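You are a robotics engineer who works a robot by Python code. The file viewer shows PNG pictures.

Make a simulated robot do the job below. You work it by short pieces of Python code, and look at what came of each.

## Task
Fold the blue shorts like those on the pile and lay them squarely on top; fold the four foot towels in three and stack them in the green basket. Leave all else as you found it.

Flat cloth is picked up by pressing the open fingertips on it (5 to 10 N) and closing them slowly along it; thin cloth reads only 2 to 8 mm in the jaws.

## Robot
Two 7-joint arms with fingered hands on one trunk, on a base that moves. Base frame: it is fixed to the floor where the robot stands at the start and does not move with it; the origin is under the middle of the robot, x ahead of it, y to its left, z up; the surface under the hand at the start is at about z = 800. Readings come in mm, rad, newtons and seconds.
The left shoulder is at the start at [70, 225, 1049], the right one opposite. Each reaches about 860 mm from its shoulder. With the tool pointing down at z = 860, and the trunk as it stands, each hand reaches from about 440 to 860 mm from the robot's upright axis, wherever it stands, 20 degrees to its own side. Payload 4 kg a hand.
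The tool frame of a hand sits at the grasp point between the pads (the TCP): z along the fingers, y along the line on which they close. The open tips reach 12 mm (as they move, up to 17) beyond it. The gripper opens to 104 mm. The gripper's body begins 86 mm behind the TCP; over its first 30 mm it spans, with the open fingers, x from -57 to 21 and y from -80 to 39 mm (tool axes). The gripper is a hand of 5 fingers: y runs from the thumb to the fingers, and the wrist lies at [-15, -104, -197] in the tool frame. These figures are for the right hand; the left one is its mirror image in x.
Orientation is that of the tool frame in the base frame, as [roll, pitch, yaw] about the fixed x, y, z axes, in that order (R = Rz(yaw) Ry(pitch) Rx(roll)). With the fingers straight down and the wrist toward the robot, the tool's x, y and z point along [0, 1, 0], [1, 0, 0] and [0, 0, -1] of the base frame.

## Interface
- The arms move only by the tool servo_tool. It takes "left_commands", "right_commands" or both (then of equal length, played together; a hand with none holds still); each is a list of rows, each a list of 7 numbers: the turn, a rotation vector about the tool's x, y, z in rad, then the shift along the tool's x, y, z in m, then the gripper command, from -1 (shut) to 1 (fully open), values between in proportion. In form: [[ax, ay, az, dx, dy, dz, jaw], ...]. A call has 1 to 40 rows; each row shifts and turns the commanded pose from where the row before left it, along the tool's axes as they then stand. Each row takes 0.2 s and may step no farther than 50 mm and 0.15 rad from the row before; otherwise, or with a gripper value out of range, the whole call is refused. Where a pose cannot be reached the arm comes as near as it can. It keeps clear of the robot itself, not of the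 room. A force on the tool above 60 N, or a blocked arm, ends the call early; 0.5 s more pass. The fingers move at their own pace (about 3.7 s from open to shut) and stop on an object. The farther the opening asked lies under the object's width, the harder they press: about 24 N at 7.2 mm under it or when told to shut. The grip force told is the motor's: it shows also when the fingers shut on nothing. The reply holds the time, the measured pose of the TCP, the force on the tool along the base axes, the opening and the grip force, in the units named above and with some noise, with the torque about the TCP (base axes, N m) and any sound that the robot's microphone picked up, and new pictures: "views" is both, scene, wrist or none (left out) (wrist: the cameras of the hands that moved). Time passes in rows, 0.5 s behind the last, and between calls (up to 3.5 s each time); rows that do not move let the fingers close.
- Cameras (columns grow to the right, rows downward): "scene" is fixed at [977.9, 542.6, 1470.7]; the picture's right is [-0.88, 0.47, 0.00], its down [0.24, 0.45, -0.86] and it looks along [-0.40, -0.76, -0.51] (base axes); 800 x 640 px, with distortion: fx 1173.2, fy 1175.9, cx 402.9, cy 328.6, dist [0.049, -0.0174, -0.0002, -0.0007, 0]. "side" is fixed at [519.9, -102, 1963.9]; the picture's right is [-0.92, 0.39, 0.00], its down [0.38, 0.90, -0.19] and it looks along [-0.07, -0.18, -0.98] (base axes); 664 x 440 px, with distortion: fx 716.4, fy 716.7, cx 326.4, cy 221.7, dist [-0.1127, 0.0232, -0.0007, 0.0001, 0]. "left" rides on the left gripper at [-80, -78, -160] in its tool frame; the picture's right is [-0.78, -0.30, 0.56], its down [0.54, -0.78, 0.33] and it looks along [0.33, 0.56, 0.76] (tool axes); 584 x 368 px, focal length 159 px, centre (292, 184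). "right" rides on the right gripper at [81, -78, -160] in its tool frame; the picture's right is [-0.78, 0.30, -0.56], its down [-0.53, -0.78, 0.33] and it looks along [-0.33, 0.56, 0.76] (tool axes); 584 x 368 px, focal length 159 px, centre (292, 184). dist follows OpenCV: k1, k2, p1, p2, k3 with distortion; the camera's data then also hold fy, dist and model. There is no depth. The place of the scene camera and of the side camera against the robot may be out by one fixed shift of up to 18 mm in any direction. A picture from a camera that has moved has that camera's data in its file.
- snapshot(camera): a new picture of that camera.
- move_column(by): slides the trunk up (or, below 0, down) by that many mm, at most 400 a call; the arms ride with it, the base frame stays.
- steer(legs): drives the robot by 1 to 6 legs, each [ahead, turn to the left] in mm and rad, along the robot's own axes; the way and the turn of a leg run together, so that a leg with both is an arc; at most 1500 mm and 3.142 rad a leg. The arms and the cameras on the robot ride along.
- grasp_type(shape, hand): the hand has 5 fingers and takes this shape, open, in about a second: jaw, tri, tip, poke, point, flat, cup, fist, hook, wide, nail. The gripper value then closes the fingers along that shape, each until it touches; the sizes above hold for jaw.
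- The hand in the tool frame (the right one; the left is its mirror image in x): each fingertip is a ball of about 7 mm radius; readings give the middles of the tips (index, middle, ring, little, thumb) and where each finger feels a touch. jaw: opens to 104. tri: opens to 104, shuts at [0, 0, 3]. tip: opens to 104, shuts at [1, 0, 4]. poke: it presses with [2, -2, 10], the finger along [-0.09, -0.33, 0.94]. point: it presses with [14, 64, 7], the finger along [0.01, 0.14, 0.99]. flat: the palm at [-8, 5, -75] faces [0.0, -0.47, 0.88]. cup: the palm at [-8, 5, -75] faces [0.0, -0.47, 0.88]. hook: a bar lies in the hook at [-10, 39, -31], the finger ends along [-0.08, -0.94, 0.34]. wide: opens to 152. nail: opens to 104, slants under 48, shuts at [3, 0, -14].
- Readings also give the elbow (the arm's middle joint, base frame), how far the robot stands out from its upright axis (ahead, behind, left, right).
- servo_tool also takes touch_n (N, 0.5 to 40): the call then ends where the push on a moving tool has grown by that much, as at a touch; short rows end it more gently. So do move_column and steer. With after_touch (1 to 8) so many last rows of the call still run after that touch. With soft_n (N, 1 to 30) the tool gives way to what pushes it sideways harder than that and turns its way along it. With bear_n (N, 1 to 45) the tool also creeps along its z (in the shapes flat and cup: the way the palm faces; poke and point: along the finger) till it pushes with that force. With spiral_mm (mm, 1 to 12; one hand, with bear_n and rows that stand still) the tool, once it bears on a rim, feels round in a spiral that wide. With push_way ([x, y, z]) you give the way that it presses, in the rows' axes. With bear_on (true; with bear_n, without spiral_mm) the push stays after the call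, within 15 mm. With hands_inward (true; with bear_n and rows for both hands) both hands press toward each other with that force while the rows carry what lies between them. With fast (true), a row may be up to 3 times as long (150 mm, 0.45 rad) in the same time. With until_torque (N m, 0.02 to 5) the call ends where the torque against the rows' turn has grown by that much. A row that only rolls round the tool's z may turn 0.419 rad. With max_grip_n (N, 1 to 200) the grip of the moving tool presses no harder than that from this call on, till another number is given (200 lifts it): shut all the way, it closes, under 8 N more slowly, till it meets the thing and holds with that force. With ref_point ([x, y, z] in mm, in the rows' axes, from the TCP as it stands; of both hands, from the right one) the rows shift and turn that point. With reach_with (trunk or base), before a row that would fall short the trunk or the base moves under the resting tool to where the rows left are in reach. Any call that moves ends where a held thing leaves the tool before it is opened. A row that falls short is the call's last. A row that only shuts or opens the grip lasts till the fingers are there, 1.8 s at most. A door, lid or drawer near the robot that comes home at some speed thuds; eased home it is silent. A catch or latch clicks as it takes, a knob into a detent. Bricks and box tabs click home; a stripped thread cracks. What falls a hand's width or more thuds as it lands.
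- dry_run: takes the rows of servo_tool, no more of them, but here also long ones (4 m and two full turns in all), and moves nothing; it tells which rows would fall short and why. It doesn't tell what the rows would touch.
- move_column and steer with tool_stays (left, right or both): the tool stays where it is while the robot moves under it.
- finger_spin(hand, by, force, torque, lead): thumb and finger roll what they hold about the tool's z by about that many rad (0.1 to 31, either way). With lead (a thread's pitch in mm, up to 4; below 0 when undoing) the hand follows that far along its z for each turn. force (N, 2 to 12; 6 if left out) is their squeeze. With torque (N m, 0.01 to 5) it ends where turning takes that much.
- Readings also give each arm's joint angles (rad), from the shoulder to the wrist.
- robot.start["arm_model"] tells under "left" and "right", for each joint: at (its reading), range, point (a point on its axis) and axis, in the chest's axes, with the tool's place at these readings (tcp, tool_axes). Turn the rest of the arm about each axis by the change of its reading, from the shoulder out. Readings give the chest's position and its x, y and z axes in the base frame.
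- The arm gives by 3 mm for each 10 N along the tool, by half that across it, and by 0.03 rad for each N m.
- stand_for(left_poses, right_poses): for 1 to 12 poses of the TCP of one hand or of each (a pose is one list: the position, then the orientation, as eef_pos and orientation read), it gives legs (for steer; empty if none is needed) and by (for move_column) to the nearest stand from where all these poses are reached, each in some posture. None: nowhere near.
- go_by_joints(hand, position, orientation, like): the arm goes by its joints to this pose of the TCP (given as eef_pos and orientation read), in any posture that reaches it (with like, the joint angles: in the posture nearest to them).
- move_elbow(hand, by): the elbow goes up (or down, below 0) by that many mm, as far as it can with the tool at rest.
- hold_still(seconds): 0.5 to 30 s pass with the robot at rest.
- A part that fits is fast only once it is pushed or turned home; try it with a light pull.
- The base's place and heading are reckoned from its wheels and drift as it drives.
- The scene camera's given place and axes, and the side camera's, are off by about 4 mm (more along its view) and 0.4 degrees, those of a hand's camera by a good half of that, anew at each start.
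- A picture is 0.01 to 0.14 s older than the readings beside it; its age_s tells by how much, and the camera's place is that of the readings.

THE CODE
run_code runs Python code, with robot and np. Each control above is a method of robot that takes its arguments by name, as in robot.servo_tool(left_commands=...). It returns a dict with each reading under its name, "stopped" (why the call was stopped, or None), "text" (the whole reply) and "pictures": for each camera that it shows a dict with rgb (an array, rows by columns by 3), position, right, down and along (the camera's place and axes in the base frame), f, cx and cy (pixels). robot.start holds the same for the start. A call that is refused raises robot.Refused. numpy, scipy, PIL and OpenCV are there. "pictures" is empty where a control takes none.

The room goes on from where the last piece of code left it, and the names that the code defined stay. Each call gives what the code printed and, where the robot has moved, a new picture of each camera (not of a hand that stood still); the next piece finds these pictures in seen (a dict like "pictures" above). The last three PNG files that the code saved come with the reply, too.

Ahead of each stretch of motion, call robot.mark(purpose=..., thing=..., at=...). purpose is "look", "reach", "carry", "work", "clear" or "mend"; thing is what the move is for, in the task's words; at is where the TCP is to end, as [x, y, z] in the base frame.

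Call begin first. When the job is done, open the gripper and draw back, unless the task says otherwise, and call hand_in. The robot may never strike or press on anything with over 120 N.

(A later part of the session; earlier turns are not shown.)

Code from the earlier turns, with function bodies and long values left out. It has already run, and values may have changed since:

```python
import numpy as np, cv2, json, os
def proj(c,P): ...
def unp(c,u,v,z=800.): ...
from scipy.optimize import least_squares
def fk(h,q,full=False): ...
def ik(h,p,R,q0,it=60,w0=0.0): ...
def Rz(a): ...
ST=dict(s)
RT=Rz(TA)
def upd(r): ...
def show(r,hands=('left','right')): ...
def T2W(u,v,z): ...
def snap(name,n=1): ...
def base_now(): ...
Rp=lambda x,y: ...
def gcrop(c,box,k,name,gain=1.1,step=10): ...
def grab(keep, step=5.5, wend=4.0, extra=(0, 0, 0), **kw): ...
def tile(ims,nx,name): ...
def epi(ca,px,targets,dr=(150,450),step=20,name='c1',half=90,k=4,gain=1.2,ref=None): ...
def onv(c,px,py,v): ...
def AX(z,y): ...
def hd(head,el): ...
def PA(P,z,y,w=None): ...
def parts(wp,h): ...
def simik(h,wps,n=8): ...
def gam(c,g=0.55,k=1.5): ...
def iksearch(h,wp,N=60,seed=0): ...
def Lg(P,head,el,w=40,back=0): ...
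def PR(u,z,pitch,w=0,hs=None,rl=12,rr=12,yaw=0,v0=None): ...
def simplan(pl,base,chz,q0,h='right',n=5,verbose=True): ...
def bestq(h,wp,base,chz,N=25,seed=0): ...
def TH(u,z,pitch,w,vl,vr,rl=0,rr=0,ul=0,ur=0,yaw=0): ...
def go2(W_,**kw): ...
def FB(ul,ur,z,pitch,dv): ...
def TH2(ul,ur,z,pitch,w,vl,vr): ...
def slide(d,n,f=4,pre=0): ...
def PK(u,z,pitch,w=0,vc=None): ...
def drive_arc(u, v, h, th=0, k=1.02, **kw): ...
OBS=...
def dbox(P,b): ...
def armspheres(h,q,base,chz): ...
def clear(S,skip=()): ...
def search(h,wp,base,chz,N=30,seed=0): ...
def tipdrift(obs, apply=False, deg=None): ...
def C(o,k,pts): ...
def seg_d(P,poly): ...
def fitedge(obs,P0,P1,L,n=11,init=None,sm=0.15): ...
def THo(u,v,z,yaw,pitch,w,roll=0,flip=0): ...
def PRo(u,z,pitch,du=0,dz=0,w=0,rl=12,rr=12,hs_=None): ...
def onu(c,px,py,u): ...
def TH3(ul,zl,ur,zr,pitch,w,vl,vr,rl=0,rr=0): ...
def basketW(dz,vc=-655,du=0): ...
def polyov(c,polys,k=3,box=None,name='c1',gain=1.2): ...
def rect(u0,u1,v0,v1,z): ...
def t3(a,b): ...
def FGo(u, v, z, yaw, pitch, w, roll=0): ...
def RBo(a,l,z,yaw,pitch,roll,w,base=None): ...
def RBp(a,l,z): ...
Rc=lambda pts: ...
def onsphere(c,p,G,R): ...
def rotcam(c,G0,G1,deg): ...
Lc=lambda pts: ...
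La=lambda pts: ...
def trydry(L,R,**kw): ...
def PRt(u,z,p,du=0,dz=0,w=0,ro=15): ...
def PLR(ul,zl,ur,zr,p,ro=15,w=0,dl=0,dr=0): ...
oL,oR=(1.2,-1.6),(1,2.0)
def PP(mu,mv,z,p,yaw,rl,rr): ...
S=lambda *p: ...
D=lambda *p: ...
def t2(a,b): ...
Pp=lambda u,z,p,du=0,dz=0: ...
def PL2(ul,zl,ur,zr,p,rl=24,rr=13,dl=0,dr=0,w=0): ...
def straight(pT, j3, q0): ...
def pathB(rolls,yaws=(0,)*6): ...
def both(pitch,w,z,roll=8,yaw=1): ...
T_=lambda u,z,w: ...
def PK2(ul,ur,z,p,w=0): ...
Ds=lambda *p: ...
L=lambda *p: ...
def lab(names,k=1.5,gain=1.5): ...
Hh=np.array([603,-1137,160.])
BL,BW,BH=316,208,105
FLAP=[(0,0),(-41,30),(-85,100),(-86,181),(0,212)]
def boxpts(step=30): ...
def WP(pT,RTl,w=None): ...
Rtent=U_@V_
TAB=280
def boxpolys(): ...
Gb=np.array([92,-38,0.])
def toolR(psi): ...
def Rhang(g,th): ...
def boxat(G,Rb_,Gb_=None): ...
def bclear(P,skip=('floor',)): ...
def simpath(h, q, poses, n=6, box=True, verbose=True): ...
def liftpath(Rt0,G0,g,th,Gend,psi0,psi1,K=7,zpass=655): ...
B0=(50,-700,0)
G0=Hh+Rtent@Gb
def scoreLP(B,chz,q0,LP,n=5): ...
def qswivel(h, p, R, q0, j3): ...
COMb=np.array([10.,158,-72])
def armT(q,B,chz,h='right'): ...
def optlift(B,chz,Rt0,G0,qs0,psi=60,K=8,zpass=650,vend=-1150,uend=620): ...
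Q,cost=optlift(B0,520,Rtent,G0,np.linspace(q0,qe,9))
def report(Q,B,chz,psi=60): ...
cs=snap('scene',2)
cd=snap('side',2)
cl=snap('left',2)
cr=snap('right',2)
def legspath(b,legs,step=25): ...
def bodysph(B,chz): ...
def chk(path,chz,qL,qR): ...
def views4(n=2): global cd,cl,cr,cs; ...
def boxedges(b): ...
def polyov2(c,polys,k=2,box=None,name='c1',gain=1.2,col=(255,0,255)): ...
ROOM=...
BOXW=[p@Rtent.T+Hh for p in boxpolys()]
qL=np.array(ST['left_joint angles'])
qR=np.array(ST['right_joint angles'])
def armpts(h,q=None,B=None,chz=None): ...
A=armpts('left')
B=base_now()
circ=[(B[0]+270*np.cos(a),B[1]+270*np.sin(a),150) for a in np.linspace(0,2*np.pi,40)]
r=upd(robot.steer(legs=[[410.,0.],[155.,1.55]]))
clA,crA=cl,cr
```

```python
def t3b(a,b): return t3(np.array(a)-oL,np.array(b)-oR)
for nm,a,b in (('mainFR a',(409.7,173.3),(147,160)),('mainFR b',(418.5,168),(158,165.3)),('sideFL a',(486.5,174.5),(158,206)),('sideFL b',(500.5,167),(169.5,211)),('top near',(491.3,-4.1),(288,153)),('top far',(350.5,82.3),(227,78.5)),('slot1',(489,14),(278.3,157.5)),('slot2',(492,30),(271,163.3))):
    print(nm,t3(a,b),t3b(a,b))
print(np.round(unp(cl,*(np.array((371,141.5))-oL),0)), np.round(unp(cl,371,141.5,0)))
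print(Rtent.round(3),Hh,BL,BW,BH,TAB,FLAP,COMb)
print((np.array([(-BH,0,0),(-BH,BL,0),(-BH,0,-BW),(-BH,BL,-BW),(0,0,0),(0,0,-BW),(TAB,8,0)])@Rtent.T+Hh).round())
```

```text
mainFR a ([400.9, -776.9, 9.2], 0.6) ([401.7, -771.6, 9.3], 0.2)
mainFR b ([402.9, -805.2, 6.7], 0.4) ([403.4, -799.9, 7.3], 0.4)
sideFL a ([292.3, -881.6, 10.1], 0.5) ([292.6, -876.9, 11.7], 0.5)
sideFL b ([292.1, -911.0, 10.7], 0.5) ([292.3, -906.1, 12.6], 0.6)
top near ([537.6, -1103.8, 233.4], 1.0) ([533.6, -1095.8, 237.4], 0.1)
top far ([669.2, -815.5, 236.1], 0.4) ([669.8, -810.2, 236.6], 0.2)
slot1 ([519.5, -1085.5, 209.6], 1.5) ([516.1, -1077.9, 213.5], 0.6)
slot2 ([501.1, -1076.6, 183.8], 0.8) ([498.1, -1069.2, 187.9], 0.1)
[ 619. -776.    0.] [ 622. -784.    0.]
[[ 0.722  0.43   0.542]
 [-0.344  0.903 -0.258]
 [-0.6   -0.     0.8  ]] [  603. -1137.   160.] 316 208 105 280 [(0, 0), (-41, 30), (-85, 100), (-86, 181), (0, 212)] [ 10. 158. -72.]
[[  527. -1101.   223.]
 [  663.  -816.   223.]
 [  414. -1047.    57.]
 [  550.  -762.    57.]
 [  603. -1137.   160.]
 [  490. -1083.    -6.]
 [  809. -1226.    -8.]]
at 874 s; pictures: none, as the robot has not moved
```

```python
Hh0=Hh.copy(); Hh=Hh0+[6,3,5]
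OBS['sideFL']=((290,324),(-911,-877),(0,772)); OBS['sideRail']=((290,324),(-1500,-880),(160,205)); OBS['mainFR']=((400,434),(-806,-772),(0,765))
B1=(45,-692,0); chz=519
print(Gb,B0,G0); 
for psi,Gb_ in ((60,(92,-38,0)),(72,(98,-44,0))):
    Gb=np.array(Gb_,float); G0=Hh+Rtent@Gb; Rg=Rtent@toolR(psi)
    q,e1,e2=ik('right',G0-[B1[0],B1[1],chz],Rg,np.array([0.57,0.92,-0.53,1.02,-1.73,1.12,-0.2]),it=60)
    print(psi,G0.round(),q.round(2),e1,e2,clear(armspheres('right',q,B1,chz),('floor',)))
    Qn,c=optlift(B1,chz,Rtent,G0,Q,psi=psi,K=len(Q)-1); print(c); LPn=report(Qn,B1,chz,psi)
    if psi==72: Q72=Qn
    else: Q60=Qn
```

```text
[ 92. -38.   0.] (50, -700, 0) [  653.11305813 -1202.95181123   104.8       ]
60 [  659. -1200.   110.] [ 0.62  0.9  -0.54  0.96 -1.74  1.14 -0.23] 0.0049477411619398975 5.820124356791621e-06 (79, 'sideRail')
2.161320502987632
[  659. -1200.   110.] [ 0.55  0.76 -0.19  0.96 -2.01  1.29 -0.28] low -3 al 88 n [ 0.54 -0.26  0.8 ] a [ 0.43  0.9  -0.  ] (0, 'mainRail') (55, 'sideRail')
[  682. -1233.   185.] [ 0.57  0.84 -0.16  1.08 -2.06  1.26 -0.37] low 0 al 77 n [ 0.42 -0.07  0.9 ] a [ 0.36  0.93 -0.1 ] (21, 'mainRail') (78, 'sideRail')
[  696. -1251.   256.] [ 0.58  0.9  -0.14  1.19 -2.12  1.22 -0.45] low 0 al 65 n [0.3  0.14 0.95] a [ 0.29  0.93 -0.23] (38, 'mainRail') (85, 'sideFL')
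[  702. -1255.   320.] [ 0.59  0.96 -0.13  1.31 -2.17  1.19 -0.54] low 0 al 53 n [0.17 0.35 0.92] a [ 0.24  0.89 -0.38] (57, 'mainRail') (87, 'sideFL')
[  703. -1249.   380.] [ 0.6   1.02 -0.13  1.43 -2.23  1.16 -0.63] low 0 al 40 n [0.04 0.54 0.84] a [ 0.19  0.82 -0.54] (84, 'mainRail') (89, 'sideFL')
[  700. -1235.   440.] [ 0.6   1.07 -0.12  1.55 -2.3   1.12 -0.72] low 13 al 26 n [-0.09  0.71  0.7 ] a [ 0.18  0.7  -0.69] (116, 'wallF') (91, 'sideFL')
[  689. -1215.   510.] [ 0.63  1.13 -0.1   1.68 -2.36  1.09 -0.81] low 59 al 12 n [-0.23  0.83  0.51] a [ 0.21  0.55 -0.81] (120, 'wallF') (92, 'sideFL')
[  669. -1187.   583.] [ 0.66  1.19 -0.08  1.81 -2.42  1.05 -0.89] low 138 al 3 n [-0.33  0.9   0.27] a [ 0.29  0.37 -0.88] (116, 'wallR') (94, 'sideFL')
[  639. -1153.   650.] [ 0.69  1.25 -0.05  1.94 -2.48  1.01 -0.98] low 245 al 19 n [-0.4   0.92  0.  ] a [ 0.39  0.17 -0.9 ] (112, 'wallR') (90, 'sideTop')
72 [  661. -1207.   106.] [ 0.64  0.91 -0.62  1.05 -1.93  1.11  0.09] 0.2580709471878767 0.00018260290162071008 (83, 'sideRail')
2.606616615989062
[  661. -1208.   106.] [ 0.57  0.83 -0.4   1.05 -2.07  1.2   0.05] low -3 al 89 n [ 0.54 -0.26  0.8 ] a [ 0.43  0.9  -0.  ] (0, 'mainRail') (66, 'sideRail')
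[  684. -1240.   176.] [ 0.6   0.9  -0.38  1.14 -2.12  1.16 -0.06] low 0 al 79 n [ 0.45 -0.07  0.89] a [ 0.33  0.94 -0.09] (20, 'mainRail') (85, 'sideFL')
[  699. -1260.   247.] [ 0.63  0.97 -0.35  1.23 -2.17  1.13 -0.18] low 0 al 68 n [0.34 0.13 0.93] a [ 0.24  0.94 -0.22] (35, 'mainRail') (86, 'sideFL')
[  710. -1261.   311.] [ 0.65  1.03 -0.34  1.32 -2.22  1.1  -0.3 ] low 0 al 56 n [0.21 0.34 0.92] a [ 0.15  0.92 -0.37] (49, 'mainRail') (88, 'sideFL')
[  714. -1249.   365.] [ 0.66  1.07 -0.33  1.43 -2.28  1.07 -0.42] low 0 al 44 n [0.09 0.53 0.84] a [ 0.07  0.84 -0.54] (76, 'mainRail') (89, 'sideFL')
[  714. -1230.   421.] [ 0.68  1.11 -0.31  1.54 -2.34  1.05 -0.55] low 11 al 32 n [-0.05  0.7   0.71] a [ 0.02  0.71 -0.7 ] (113, 'mainRail') (91, 'sideFL')
[  706. -1208.   494.] [ 0.71  1.16 -0.29  1.65 -2.4   1.02 -0.67] low 55 al 19 n [-0.2   0.83  0.53] a [ 0.03  0.54 -0.84] (133, 'wallR') (92, 'sideFL')
[  686. -1182.   573.] [ 0.76  1.21 -0.25  1.78 -2.46  1.01 -0.8 ] low 136 al 11 n [-0.32  0.9   0.29] a [ 0.1   0.33 -0.94] (110, 'wallR') (93, 'sideFL')
[  654. -1152.   650.] [ 0.81  1.26 -0.21  1.9  -2.52  0.99 -0.92] low 219 al 20 n [-0.39  0.92  0.01] a [ 0.22  0.1  -0.97] (105, 'wallR') (95, 'sideFL')
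at 874 s; pictures: none, as the robot has not moved
```

```python
psi=66; Gb=np.array([96.,-42,0]); G0=Hh+Rtent@Gb; Rg=Rtent@toolR(psi)
qg,e1,e2=ik('right',G0-[B1[0],B1[1],chz],Rg,np.array([0.6,0.87,-0.45,1.0,-1.9,1.17,-0.08]),it=60); print(G0.round(),qg.round(2))
pre=G0-85*Rg[:,2]
B=base_now(); qR=np.array(ST['right_joint angles']); qL=np.array(ST['left_joint angles'])
for top in ((560,-1200,340),(540,-1180,380),(500,-1150,400)):
    qs=simpath('right',qg,[(B1,chz,pre,Rg),(B1,chz,np.array(top,float),Rg)])
    q2=qs[-1]; cm=[]; 
    for t in np.linspace(0,1,21):
        q=qR+(q2-qR)*t; cm.append(clear(armspheres('right',q,B,chz),('floor',)))
    print(' joint path',min(cm),[armT(qR+(q2-qR)*t,B,chz)[0].round().tolist() for t in np.linspace(0,1,6)])
    p=legspath(B,[(0,np.radians(-4.4)),(302,0)]); print(' drive',np.round(p[-1]),chk(p,chz,qL,q2))
```

```text
[  660. -1205.   107.] [ 0.59  0.86 -0.46  1.01 -1.91  1.16 -0.09]
0 [589, -1209, 154] [0.28, 1.12, -0.33, 1.41, -1.77, 1.15, 0.08] e0/0.00 dq0.08 elb [174, -1212, 382] (75, 'sideRail') 
1 [560, -1200, 340] [0.31, 1.43, -0.14, 1.68, -1.53, 1.38, 0.27] e0/0.00 dq0.07 elb [148, -1243, 480] (97, 'sideFL') 
 joint path (30, 'sideFL') [[200.0, -1060.0, 385.0], [298.0, -1048.0, 487.0], [324.0, -1006.0, 544.0], [321.0, -987.0, 517.0], [316.0, -1036.0, 430.0], [291.0, -1161.0, 340.0]]
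 drive [  45. -692.   -1.] [(41, ('B', 'sideFL'), (45, -692, -1)), (43, ('B', 'sideRail'), (45, -692, -1)), (64, ('B', 'sideTop'), (-257, -689, 4)), (95, ('B', 'mainFR'), (45, -692, -1)), (95, ('B', 'mainRail'), (45, -692, -1)), (98, ('L', 'mainFR'), (45, -692, -1)), (100, ('R', 'sideFL'), (45, -692, -1)), (101, ('R', 'sideRail'), (-188, -690, -1))]
0 [589, -1209, 154] [0.28, 1.12, -0.33, 1.41, -1.77, 1.15, 0.08] e0/0.00 dq0.08 elb [174, -1212, 382] (75, 'sideRail') 
1 [540, -1180, 380] [0.16, 1.75, -0.15, 1.79, -1.25, 1.17, 0.3] e0/0.00 dq0.15 elb [125, -1242, 578] (97, 'sideFL') 
 joint path (53, 'sideFL') [[200.0, -1060.0, 385.0], [283.0, -1067.0, 471.0], [312.0, -1038.0, 523.0], [308.0, -1015.0, 509.0], [294.0, -1044.0, 443.0], [270.0, -1143.0, 380.0]]
 drive [  45. -692.   -1.] [(41, ('B', 'sideFL'), (45, -692, -1)), (43, ('B', 'sideRail'), (45, -692, -1)), (64, ('B', 'sideTop'), (-257, -689, 4)), (95, ('B', 'mainFR'), (45, -692, -1)), (95, ('B', 'mainRail'), (45, -692, -1)), (98, ('L', 'mainFR'), (45, -692, -1)), (100, ('R', 'sideFL'), (45, -692, -1)), (128, ('R', 'sideTop'), (45, -692, -1))]
0 [589, -1209, 154] [0.28, 1.12, -0.33, 1.41, -1.77, 1.15, 0.08] e0/0.00 dq0.08 elb [174, -1212, 382] (75, 'sideRail') 
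1 [500, -1150, 400] [0.26, 2.07, -0.39, 1.98, -0.99, 0.93, 0.26] e0/0.00 dq0.30 elb [94, -1211, 669] (37, 'sideTop') 
 joint path (37, 'sideTop') [[200.0, -1060.0, 385.0], [262.0, -1083.0, 453.0], [286.0, -1069.0, 500.0], [282.0, -1045.0, 496.0], [259.0, -1052.0, 449.0], [228.0, -1115.0, 400.0]]
 drive [  45. -692.   -1.] [(37, ('R', 'sideTop'), (-257, -689, 4)), (41, ('B', 'sideFL'), (45, -692, -1)), (43, ('B', 'sideRail'), (45, -692, -1)), (64, ('B', 'sideTop'), (-257, -689, 4)), (95, ('B', 'mainFR'), (45, -692, -1)), (95, ('B', 'mainRail'), (45, -692, -1)), (98, ('L', 'mainFR'), (45, -692, -1)), (100, ('R', 'sideFL'), (45, -692, -1))]
at 874 s; pictures: none, as the robot has not moved
```

```python
Bt=(B[0],B[1],-0.5)
for top in ((560,-1240,330),(545,-1250,340),(530,-1240,350),(560,-1270,330)):
  for q0 in ([0.45,1.3,-0.4,1.6,-1.7,1.3,0.1],[0.6,1.3,-0.7,1.6,-1.6,1.2,0.1]):
    top=np.array(top,float); Rb=Rz(np.radians(-0.5)); B1=(45,-692,-0.5)
    q2,e1,e2=ik('right',Rb.T@(top-[B1[0],B1[1],chz]),Rb.T@Rg,np.array(q0),it=60)
    cm=[clear(armspheres('right',qR+(q2-qR)*t,Bt,chz),('floor',)) for t in np.linspace(0,1,21)]
    P=np.array([armT(qR+(q2-qR)*t,Bt,chz)[0] for t in np.linspace(0,1,21)]); ln=P[0]+np.outer(np.linspace(0,1,21),P[-1]-P[0])
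    print(top,q2.round(2),min(cm),'dev',np.linalg.norm(P-ln,axis=1).max().round())
    simpath('right',q2,[(B1,chz,pre,Rg),(B1,chz,G0,Rg)])
```

```text
[  560. -1240.   330.] [ 0.42  1.46 -0.29  1.55 -1.48  1.35  0.14] (103, 'sideRail') dev 225.0
0 [589, -1209, 154] [0.35, 1.16, -0.45, 1.4, -1.72, 1.1, 0.09] e0/0.00 dq0.06 elb [176, -1217, 394] (99, 'sideFL') 
1 [660, -1205, 107] [0.63, 0.88, -0.55, 1.0, -1.86, 1.13, -0.08] e0/0.00 dq0.08 elb [253, -1166, 353] (74, 'floor') 
[  560. -1240.   330.] [ 0.64  1.5  -0.56  1.55 -1.43  1.3   0.13] (103, 'sideRail') dev 211.0
0 [589, -1209, 154] [0.5, 1.24, -0.71, 1.4, -1.61, 1.0, 0.1] e0/0.00 dq0.07 elb [181, -1226, 422] (99, 'sideFL') 
1 [660, -1205, 107] [0.71, 0.94, -0.75, 1.0, -1.73, 1.05, -0.06] e0/0.00 dq0.08 elb [255, -1177, 372] (74, 'floor') 
[  545. -1250.   340.] [ 0.31  1.58 -0.28  1.57 -1.35  1.26  0.1 ] (119, 'sideRail') dev 208.0
0 [589, -1209, 154] [0.35, 1.15, -0.44, 1.4, -1.73, 1.11, 0.09] e0/0.00 dq0.07 elb [175, -1217, 393] (99, 'sideFL') 
1 [660, -1205, 107] [0.63, 0.88, -0.54, 1.0, -1.86, 1.14, -0.08] e0/0.00 dq0.08 elb [253, -1166, 352] (74, 'floor') 
[  545. -1250.   340.] [ 0.6   1.58 -0.56  1.56 -1.35  1.27  0.1 ] (119, 'sideRail') dev 203.0
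0 [589, -1209, 154] [0.5, 1.24, -0.71, 1.4, -1.61, 1.0, 0.1] e0/0.00 dq0.07 elb [181, -1226, 422] (99, 'sideFL') 
1 [660, -1205, 107] [0.71, 0.94, -0.76, 1.0, -1.73, 1.05, -0.06] e0/0.00 dq0.08 elb [255, -1177, 372] (74, 'floor') 
[  530. -1240.   350.] [ 0.24  1.76 -0.35  1.64 -1.17  1.11  0.08] (123, 'sideTop') dev 176.0
0 [589, -1209, 154] [0.31, 1.12, -0.36, 1.4, -1.77, 1.15, 0.08] e0/0.00 dq0.16 elb [174, -1212, 382] (99, 'sideFL') 
1 [660, -1205, 107] [0.61, 0.86, -0.48, 1.0, -1.91, 1.16, -0.09] e0/0.00 dq0.08 elb [253, -1162, 346] (73, 'sideRail') 
[  530. -1240.   350.] [ 0.58  1.66 -0.58  1.64 -1.29  1.22  0.12] (133, 'sideFL') dev 191.0
0 [589, -1209, 154] [0.5, 1.24, -0.71, 1.4, -1.61, 1.0, 0.1] e0/0.00 dq0.08 elb [181, -1226, 422] (99, 'sideFL') 
1 [660, -1205, 107] [0.71, 0.94, -0.76, 1.0, -1.72, 1.05, -0.06] e0/0.00 dq0.08 elb [255, -1177, 373] (74, 'floor') 
[  560. -1270.   330.] [ 0.45  1.43 -0.29  1.44 -1.48  1.39  0.04] (103, 'sideRail') dev 235.0
0 [589, -1209, 154] [0.35, 1.16, -0.44, 1.4, -1.73, 1.1, 0.09] e0/0.00 dq0.07 elb [176, -1217, 393] (99, 'sideFL') 
1 [660, -1205, 107] [0.63, 0.88, -0.55, 1.0, -1.86, 1.14, -0.08] e0/0.00 dq0.08 elb [253, -1166, 353] (74, 'floor') 
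[  560. -1270.   330.] [ 0.64  1.48 -0.54  1.44 -1.42  1.33  0.04] (103, 'sideRail') dev 219.0
0 [589, -1209, 154] [0.49, 1.24, -0.69, 1.4, -1.62, 1.0, 0.1] e0/0.00 dq0.08 elb [180, -1226, 421] (99, 'sideFL') 
1 [660, -1205, 107] [0.7, 0.94, -0.74, 1.0, -1.73, 1.06, -0.06] e0/0.00 dq0.08 elb [255, -1177, 371] (74, 'floor')
at 874 s; pictures: none, as the robot has not moved
```

```python
top=np.array((525,-1240,350.)); Rb=Rz(np.radians(-0.5))
q2,e1,e2=ik('right',Rb.T@(top-[B1[0],B1[1],chz]),Rb.T@Rg,np.array([0.5,1.66,-0.55,1.64,-1.29,1.22,0.12]),it=60)
cm=[clear(armspheres('right',qR+(q2-qR)*t,B,chz),('floor',)) for t in np.linspace(0,1,21)]; print(q2.round(2),min(cm))
p2,R2_=armT(q2,B,ST['chest position'][2]); print(p2.round())
assert min(cm)[0]>70
from scipy.spatial.transform import Rotation as Rot
def rpyof(R): return [float(x) for x in Rot.from_matrix(R).as_euler('xyz')]
robot.mark(purpose='mend',thing='shoe box',at=[float(x) for x in T2W(*G0)])
try:
    r=upd(robot.go_by_joints(hand='right',position=[float(x) for x in T2W(*p2)],orientation=rpyof(RT@R2_),like=[float(x) for x in q2])); show(r); print(ST['right_joint angles'],ST['chest position'],ST['stands out'])
except robot.Refused as e: print('refused',e)
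```

```text
[ 0.52  1.7  -0.55  1.66 -1.25  1.18  0.11] (93, 'sideFL')
[  263. -1199.   350.]
t=877.8 stopped=None
 left: T[224.2, -546.0, 385.2] F=[-0.2, -0.6, 1.0] w=45.2 g=0.0 elbowT=[30.0, -253.0, 409.0]
 right: T[263.1, -1198.7, 349.7] F=[-1.0, -0.5, -2.0] w=42.4 g=0.1 elbowT=[-153.0, -1236.0, 559.0]
[0.49, 1.712, -0.536, 1.663, -1.237, 1.166, 0.106] [-353.5, -716.7, 518.5] [550.0, 270.0, 490.0, 620.0]
at 878 s; pictures: scene, right, side
```

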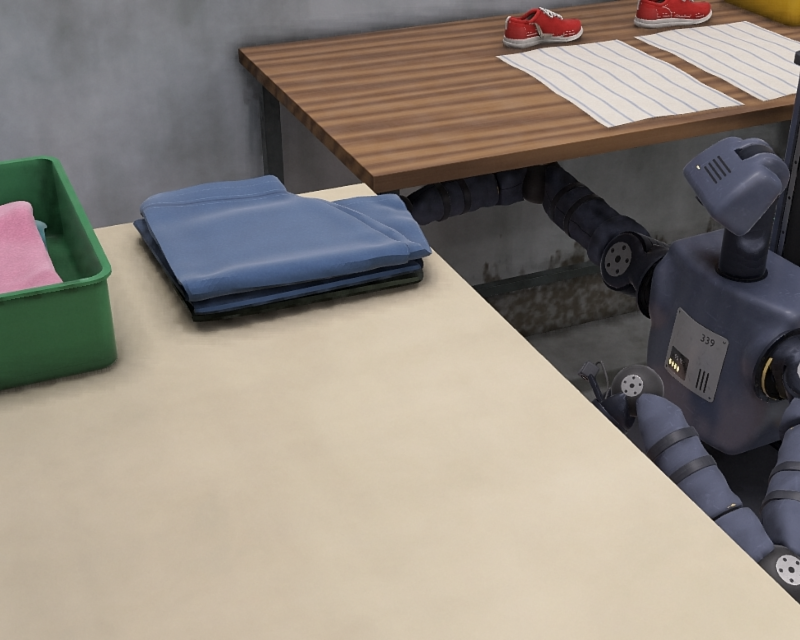

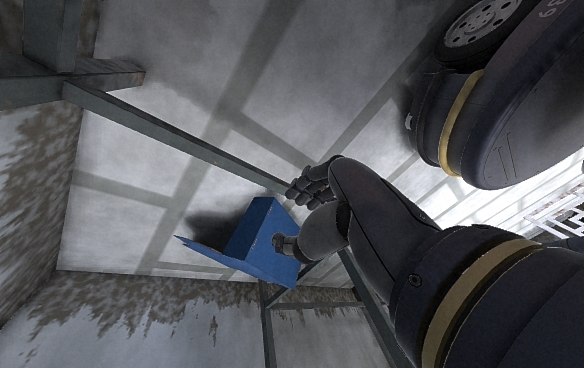

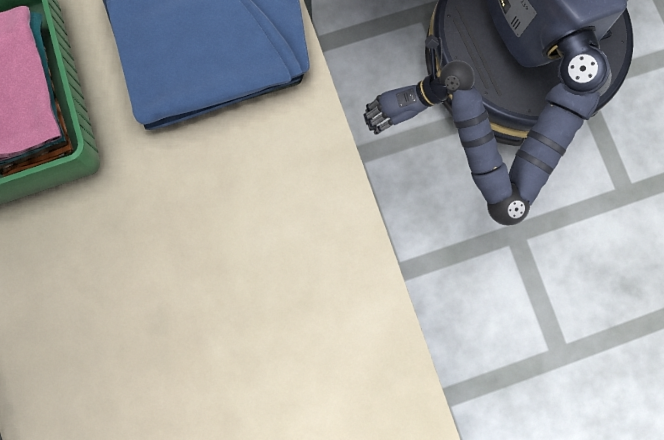

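```python
crB=snap('right',6); BOXW=[p@Rtent.T+Hh for p in boxpolys()]
ROOM=sum([boxedges(OBS[k]) for k in ('mainTop','mainFR','mainRR','mainRail','sideFL','sideRL','sideRail')],[])+boxedges(((-1060,350),(-1515,-848),(772,800)))+[[(-1080,1000,0),(-1080,-1520,0),(1062,-1520,0),(1062,600,0)]]
polyov2(crB,ROOM+BOXW,3,name='c1'); gcrop(crB,(160,185,320,300),10,'c2',gain=1.5); print(crB['position'].round())
```

```text
[  173. -1309.   481.]
at 878 s; pictures: c1.png, c2.png
```

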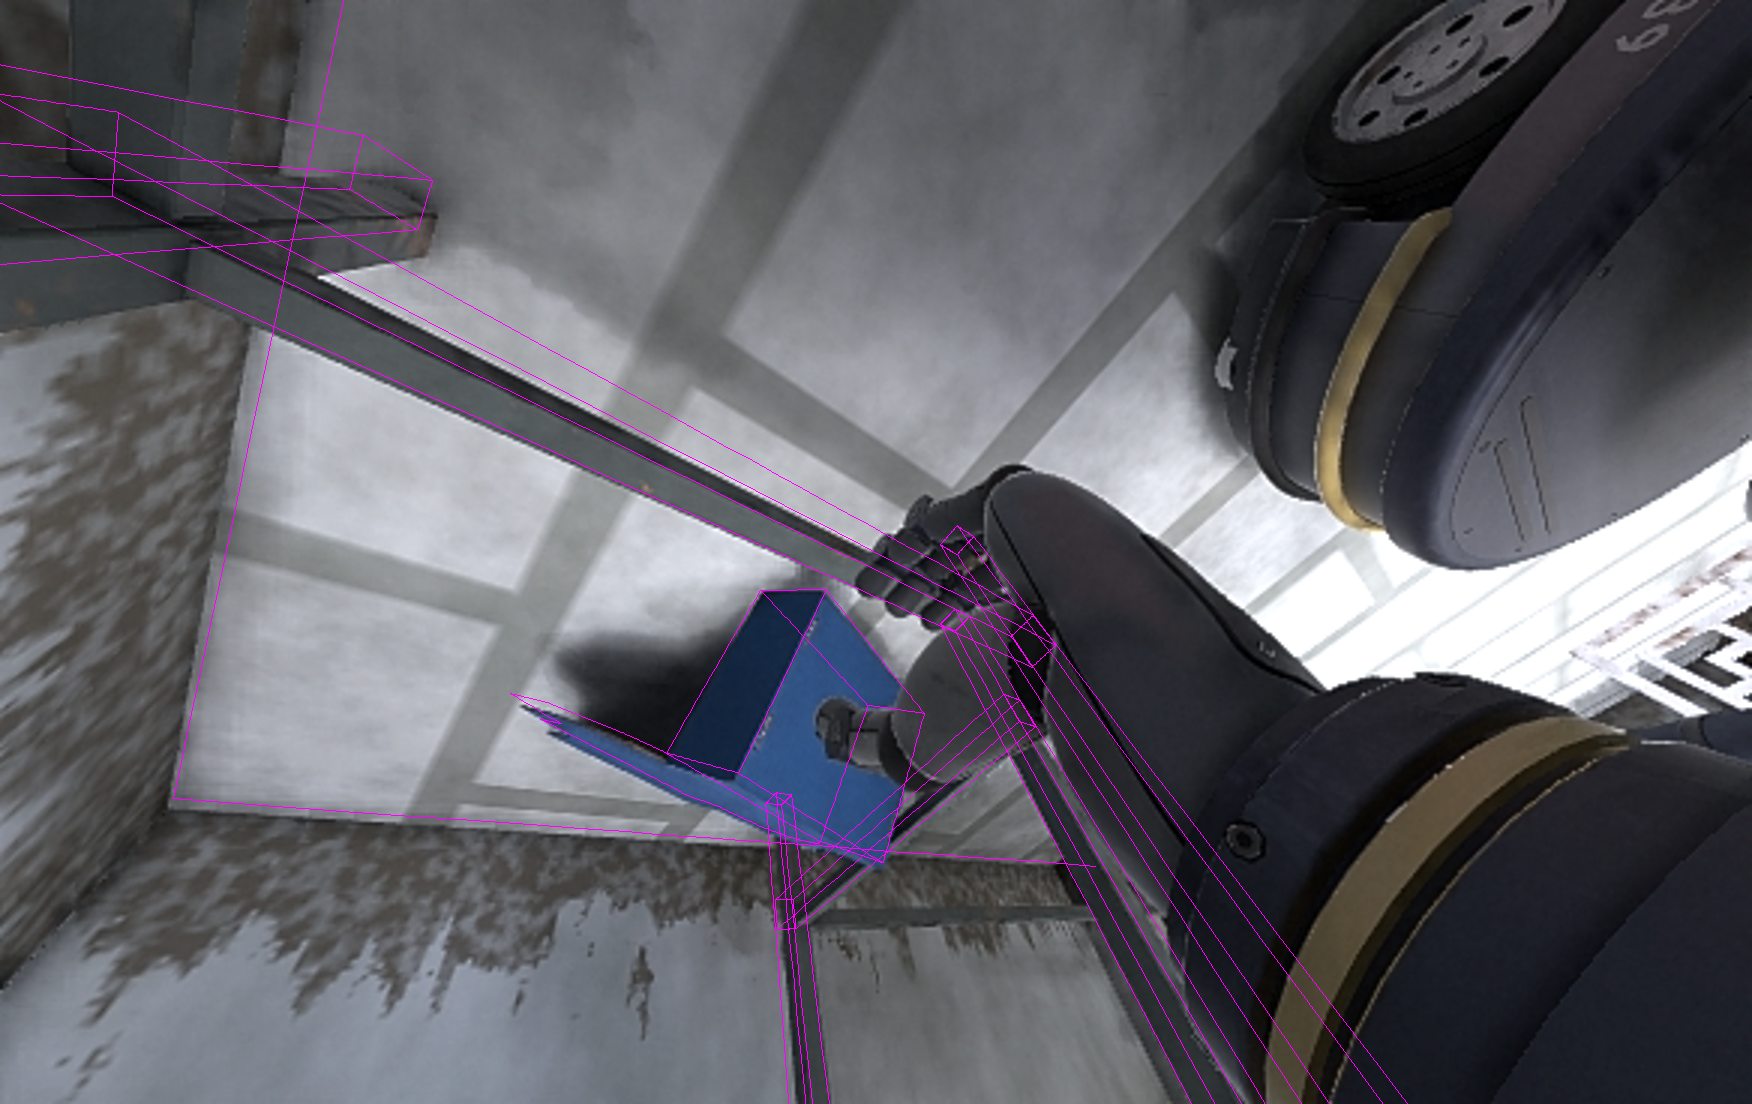

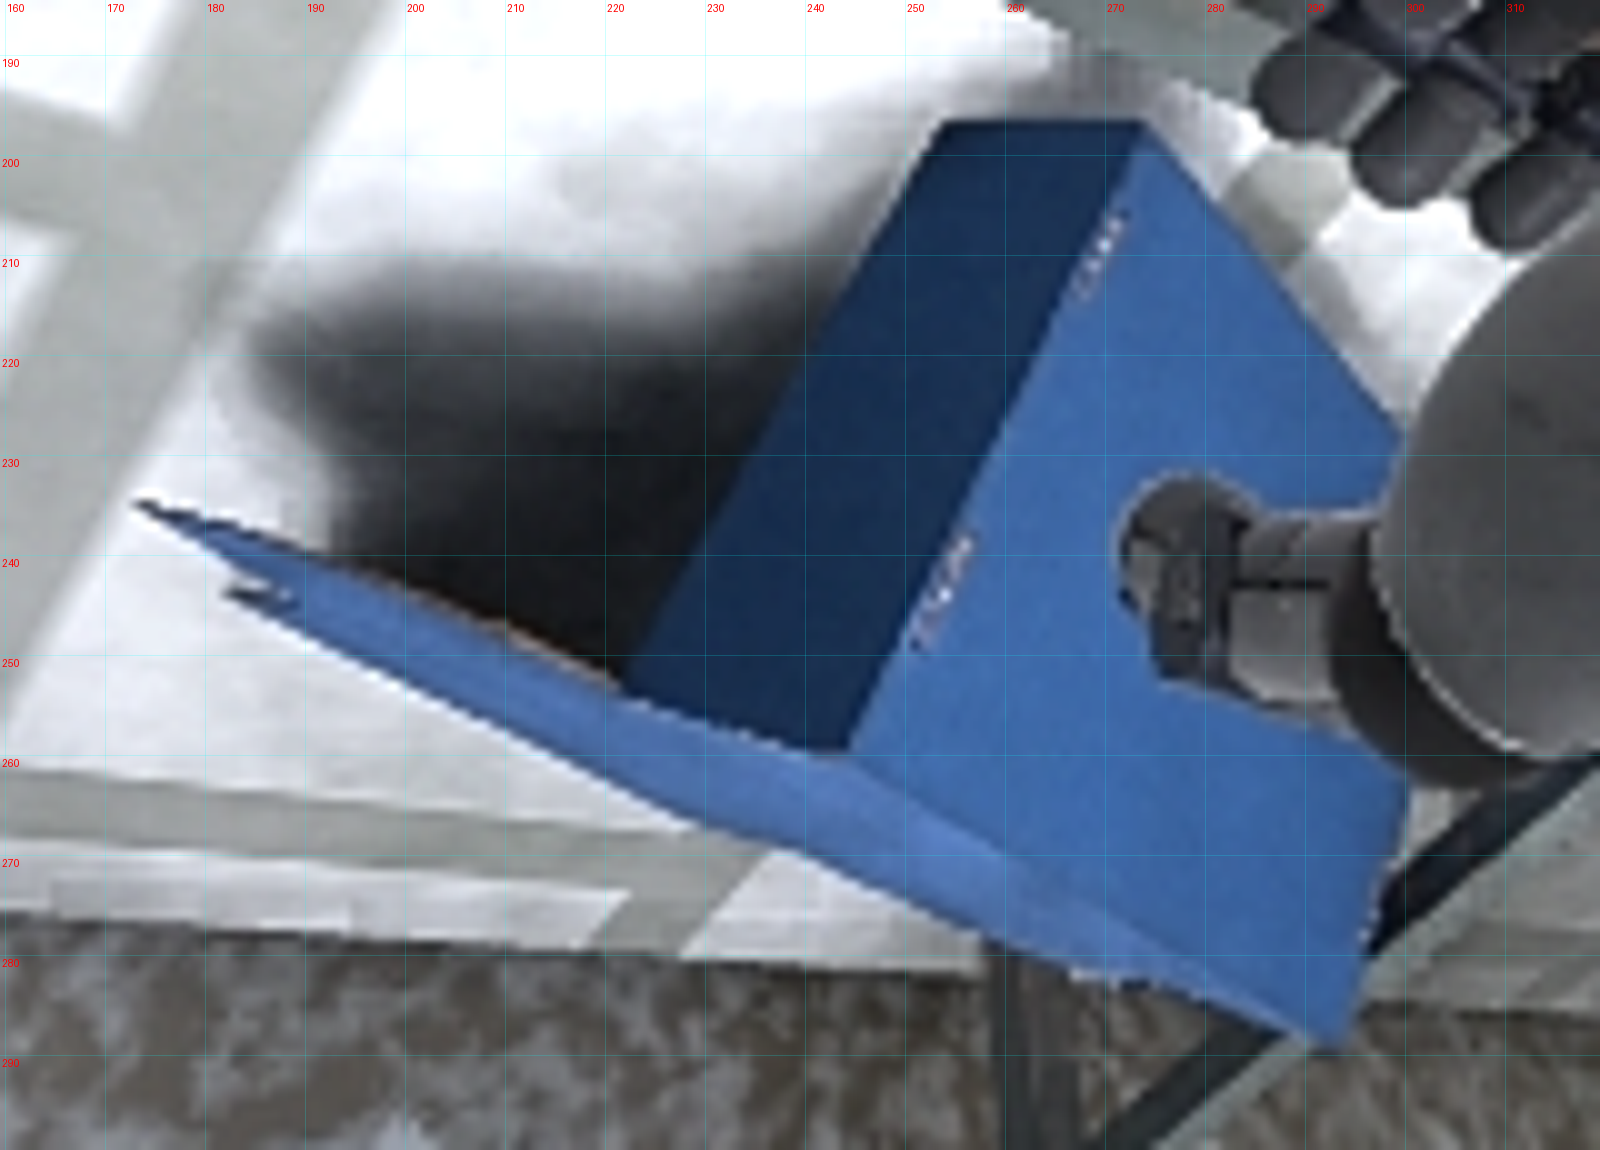

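```python
obs=[('tn',crB,(244,260)),('tn',crA,(288,153)),('tn',clA,(491.3,-4.1)),('bn',crB,(274,196.5)),('bn',crA,(240,193)),('rn',crB,(254,196.5)),('h',crB,(221.5,253.5)),('h',crA,(288,157.5)),('tf',crB,(293,289.5)),('tf',crA,(227,78.5)),('tf',clA,(350.5,82.3)),('bf',clA,(371,141.5)),('fl',crB,(172.5,234.5)),('fl',crA,(299,172))]
def cpts(x):
    L,W,H=x[6:9]; return dict(tn=(-H,0,0),bn=(-H,0,-W),rn=(0,0,-W),h=(0,0,0),tf=(-H,L,0),bf=(-H,L,-W),fl=(x[9],x[10],x[11]))
def resb(x):
    R=Rot.from_rotvec(x[3:6]).as_matrix()@Rtent; P=cpts(x); out=[]
    for k,c,px in obs: out+=list(proj(c,R@P[k]+x[:3])-(np.array(px)-(oL if c is clA else oR)))
    return np.r_[out,(x[9]-181)/15,(x[10]+86)/8,x[11]/10]
s=least_squares(resb,np.r_[Hh,0,0,0,316,208,105,181,-86,0]); print(s.x.round(3),np.abs(s.fun).max().round(1)); xb=s.x
Rn=Rot.from_rotvec(xb[3:6]).as_matrix()@Rtent; print(Rn.round(3)); print({k:(Rn@v+xb[:3]).round().tolist() for k,v in cpts(xb).items()})
qR=np.array(ST['right_joint angles']); B=base_now()
p=legspath(B,[(0,np.radians(-4.4)),(300,0)]); print(' drive',np.round(p[-1]),chk(p,chz,qL,qR))
```

```text
[  613.434 -1136.203   168.269     0.011     0.006     0.013   320.604
   214.894   102.01    186.941   -73.808     0.135] 2.3
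[[ 0.723  0.418  0.55 ]
 [-0.327  0.908 -0.26 ]
 [-0.608  0.008  0.794]]
{'tn': [540.0, -1103.0, 230.0], 'bn': [421.0, -1047.0, 60.0], 'rn': [495.0, -1080.0, -2.0], 'h': [613.0, -1136.0, 168.0], 'tf': [674.0, -812.0, 233.0], 'bf': [555.0, -756.0, 62.0], 'fl': [718.0, -1265.0, 54.0]}
 drive [  43. -692.   -1.] [(42, ('B', 'sideFL'), (43, -692, -1)), (44, ('B', 'sideRail'), (43, -692, -1)), (64, ('B', 'sideTop'), (-257, -689, 4)), (95, ('R', 'sideRL'), (-96, -691, -1)), (97, ('B', 'mainFR'), (43, -692, -1)), (97, ('B', 'mainRail'), (43, -692, -1)), (98, ('L', 'mainFR'), (43, -692, -1)), (102, ('R', 'sideFL'), (43, -692, -1)), (112, ('R', 'sideRail'), (-142, -690, -1))]
at 878 s; pictures: none, as the robot has not moved
```

```python
Hh=xb[:3].copy(); Rtent=Rn.copy(); BL,BW,BH=318,212,102
BP=boxpts(); BOXW=[p@Rtent.T+Hh for p in boxpolys()]
robot.mark(purpose='mend',thing='shoe box',at=[float(x) for x in T2W(*G0)])
r=upd(robot.steer(legs=[[0.,float(np.radians(-4.4))],[300.,0.]])); print(base_now()); show(r)
views4(5); crC=cr; polyov2(cr,ROOM+BOXW,3,name='c1'); polyov2(cl,ROOM+BOXW,2,name='c2')
```

```text
(np.float64(38.9), np.float64(-691.5), np.float64(-0.37))
t=880.4 stopped=None
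 left: T[529.6, -584.2, 385.3] F=[-2.5, 0.0, 0.3] w=45.2 g=0.0 elbowT=[359.0, -278.0, 409.0]
 right: T[520.6, -1238.0, 350.0] F=[-1.6, -1.1, -1.6] w=42.4 g=0.0 elbowT=[103.0, -1245.0, 559.0]
at 880 s; pictures: scene, right, left, side, c1.png, c2.png
```

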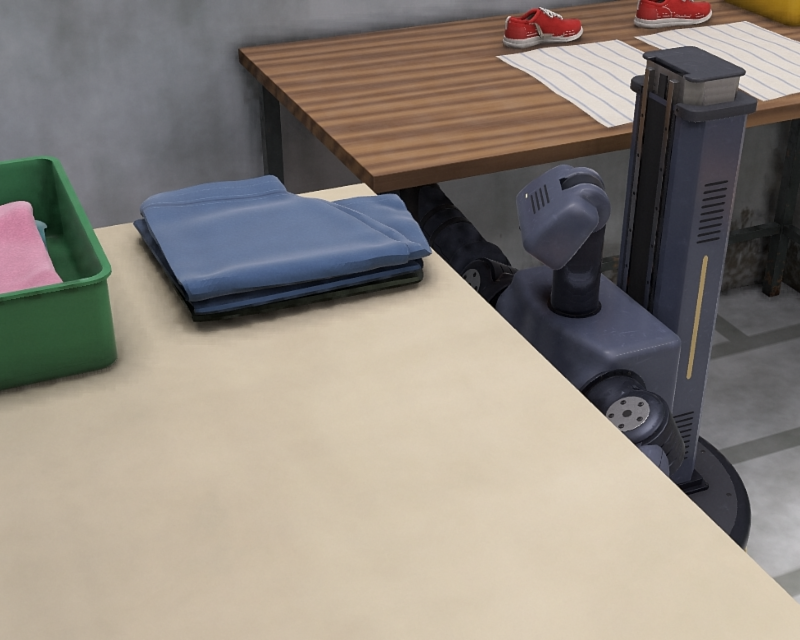

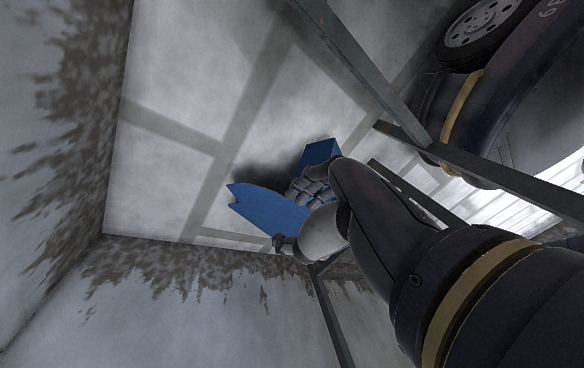

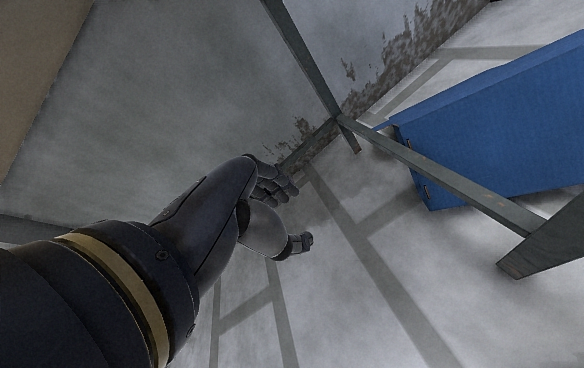

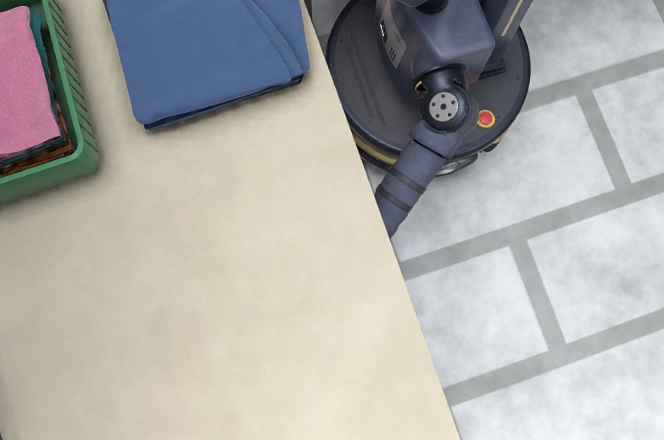

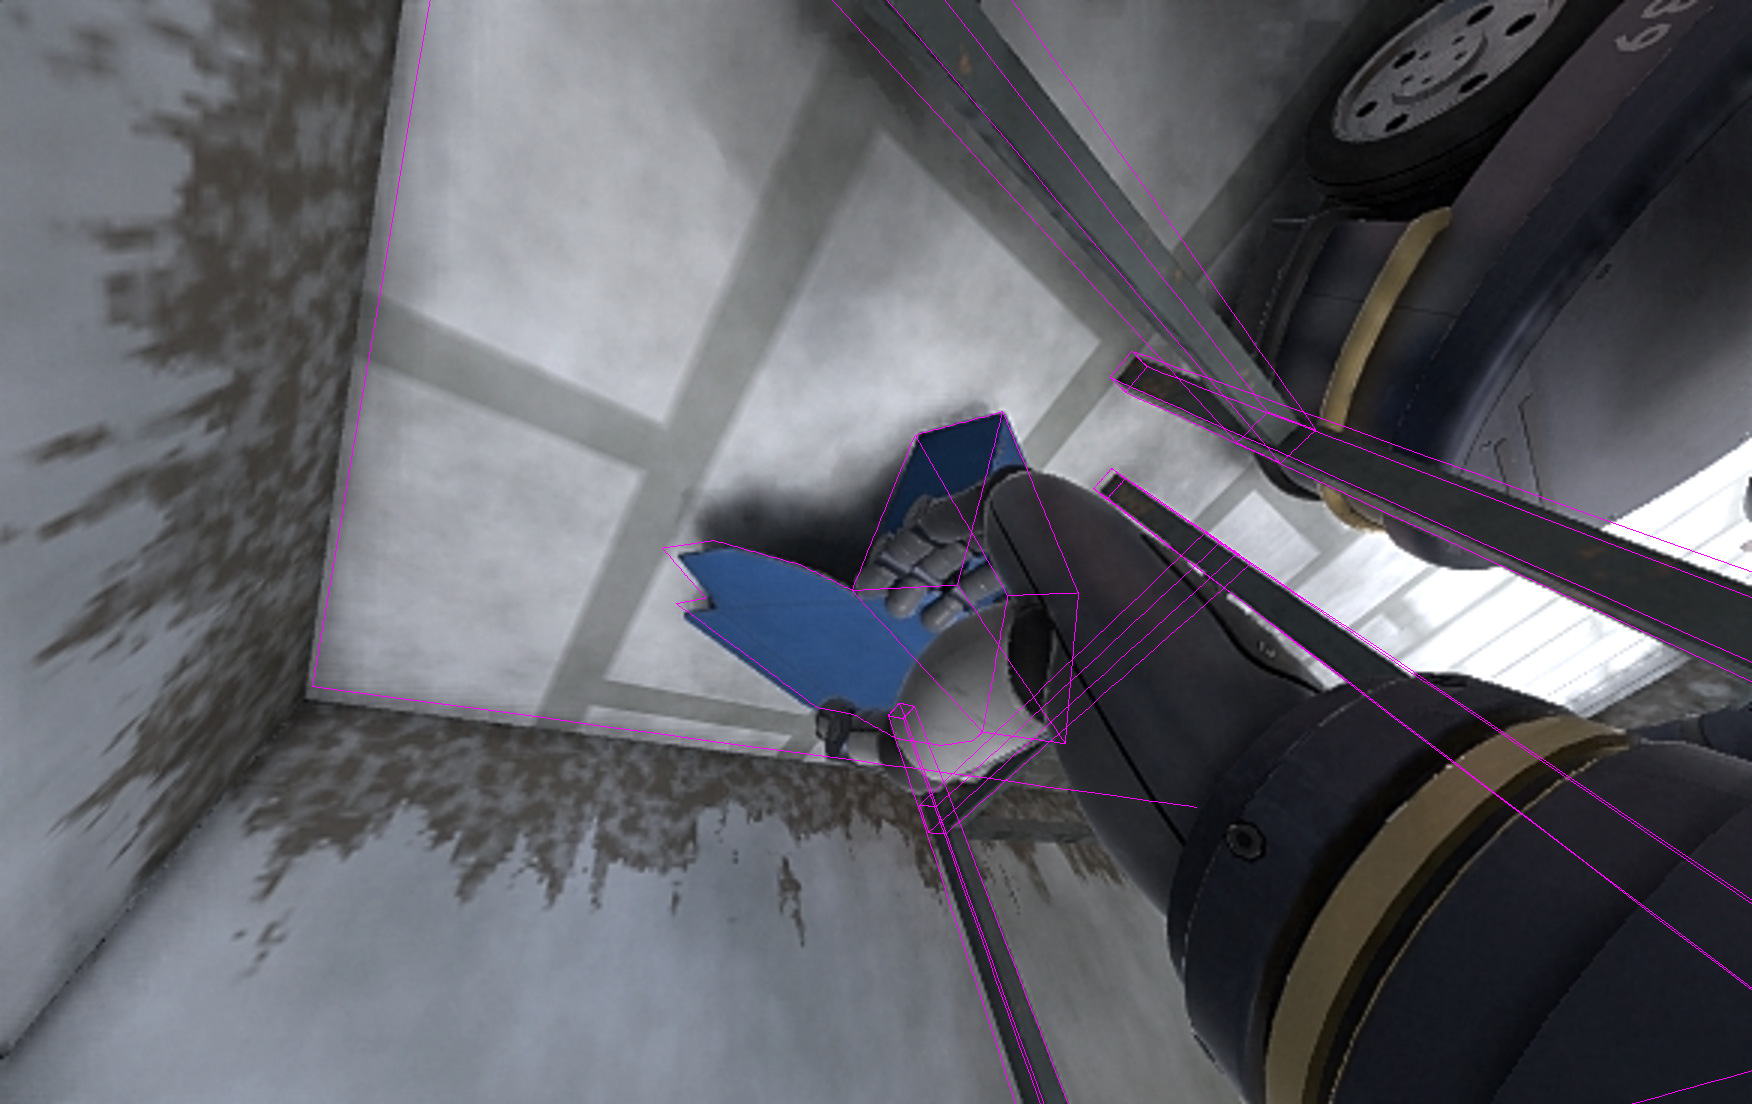

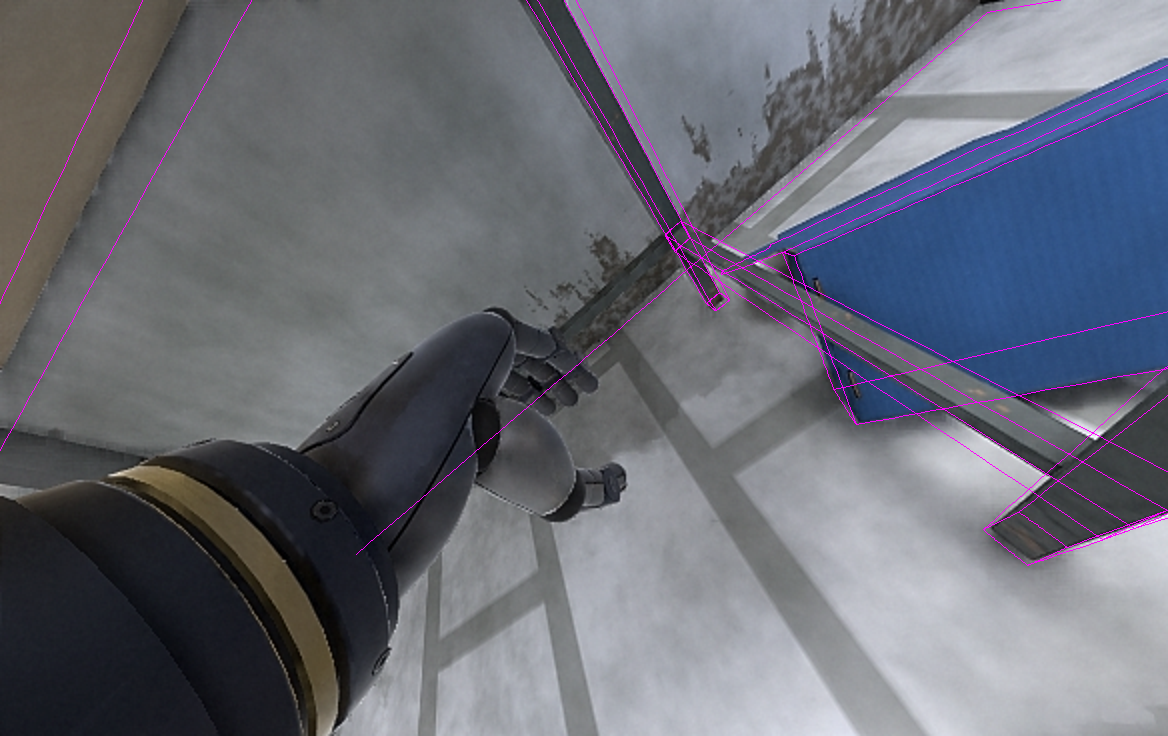

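```python
gcrop(cr,(215,128,345,248),12,'c1',gain=1.6); gcrop(cl,(350,0,584,230),6,'c2',gain=1.5); print(cr['position'].round())
```

```text
[  423. -1341.   481.]
at 880 s; pictures: c1.png, c2.png
```

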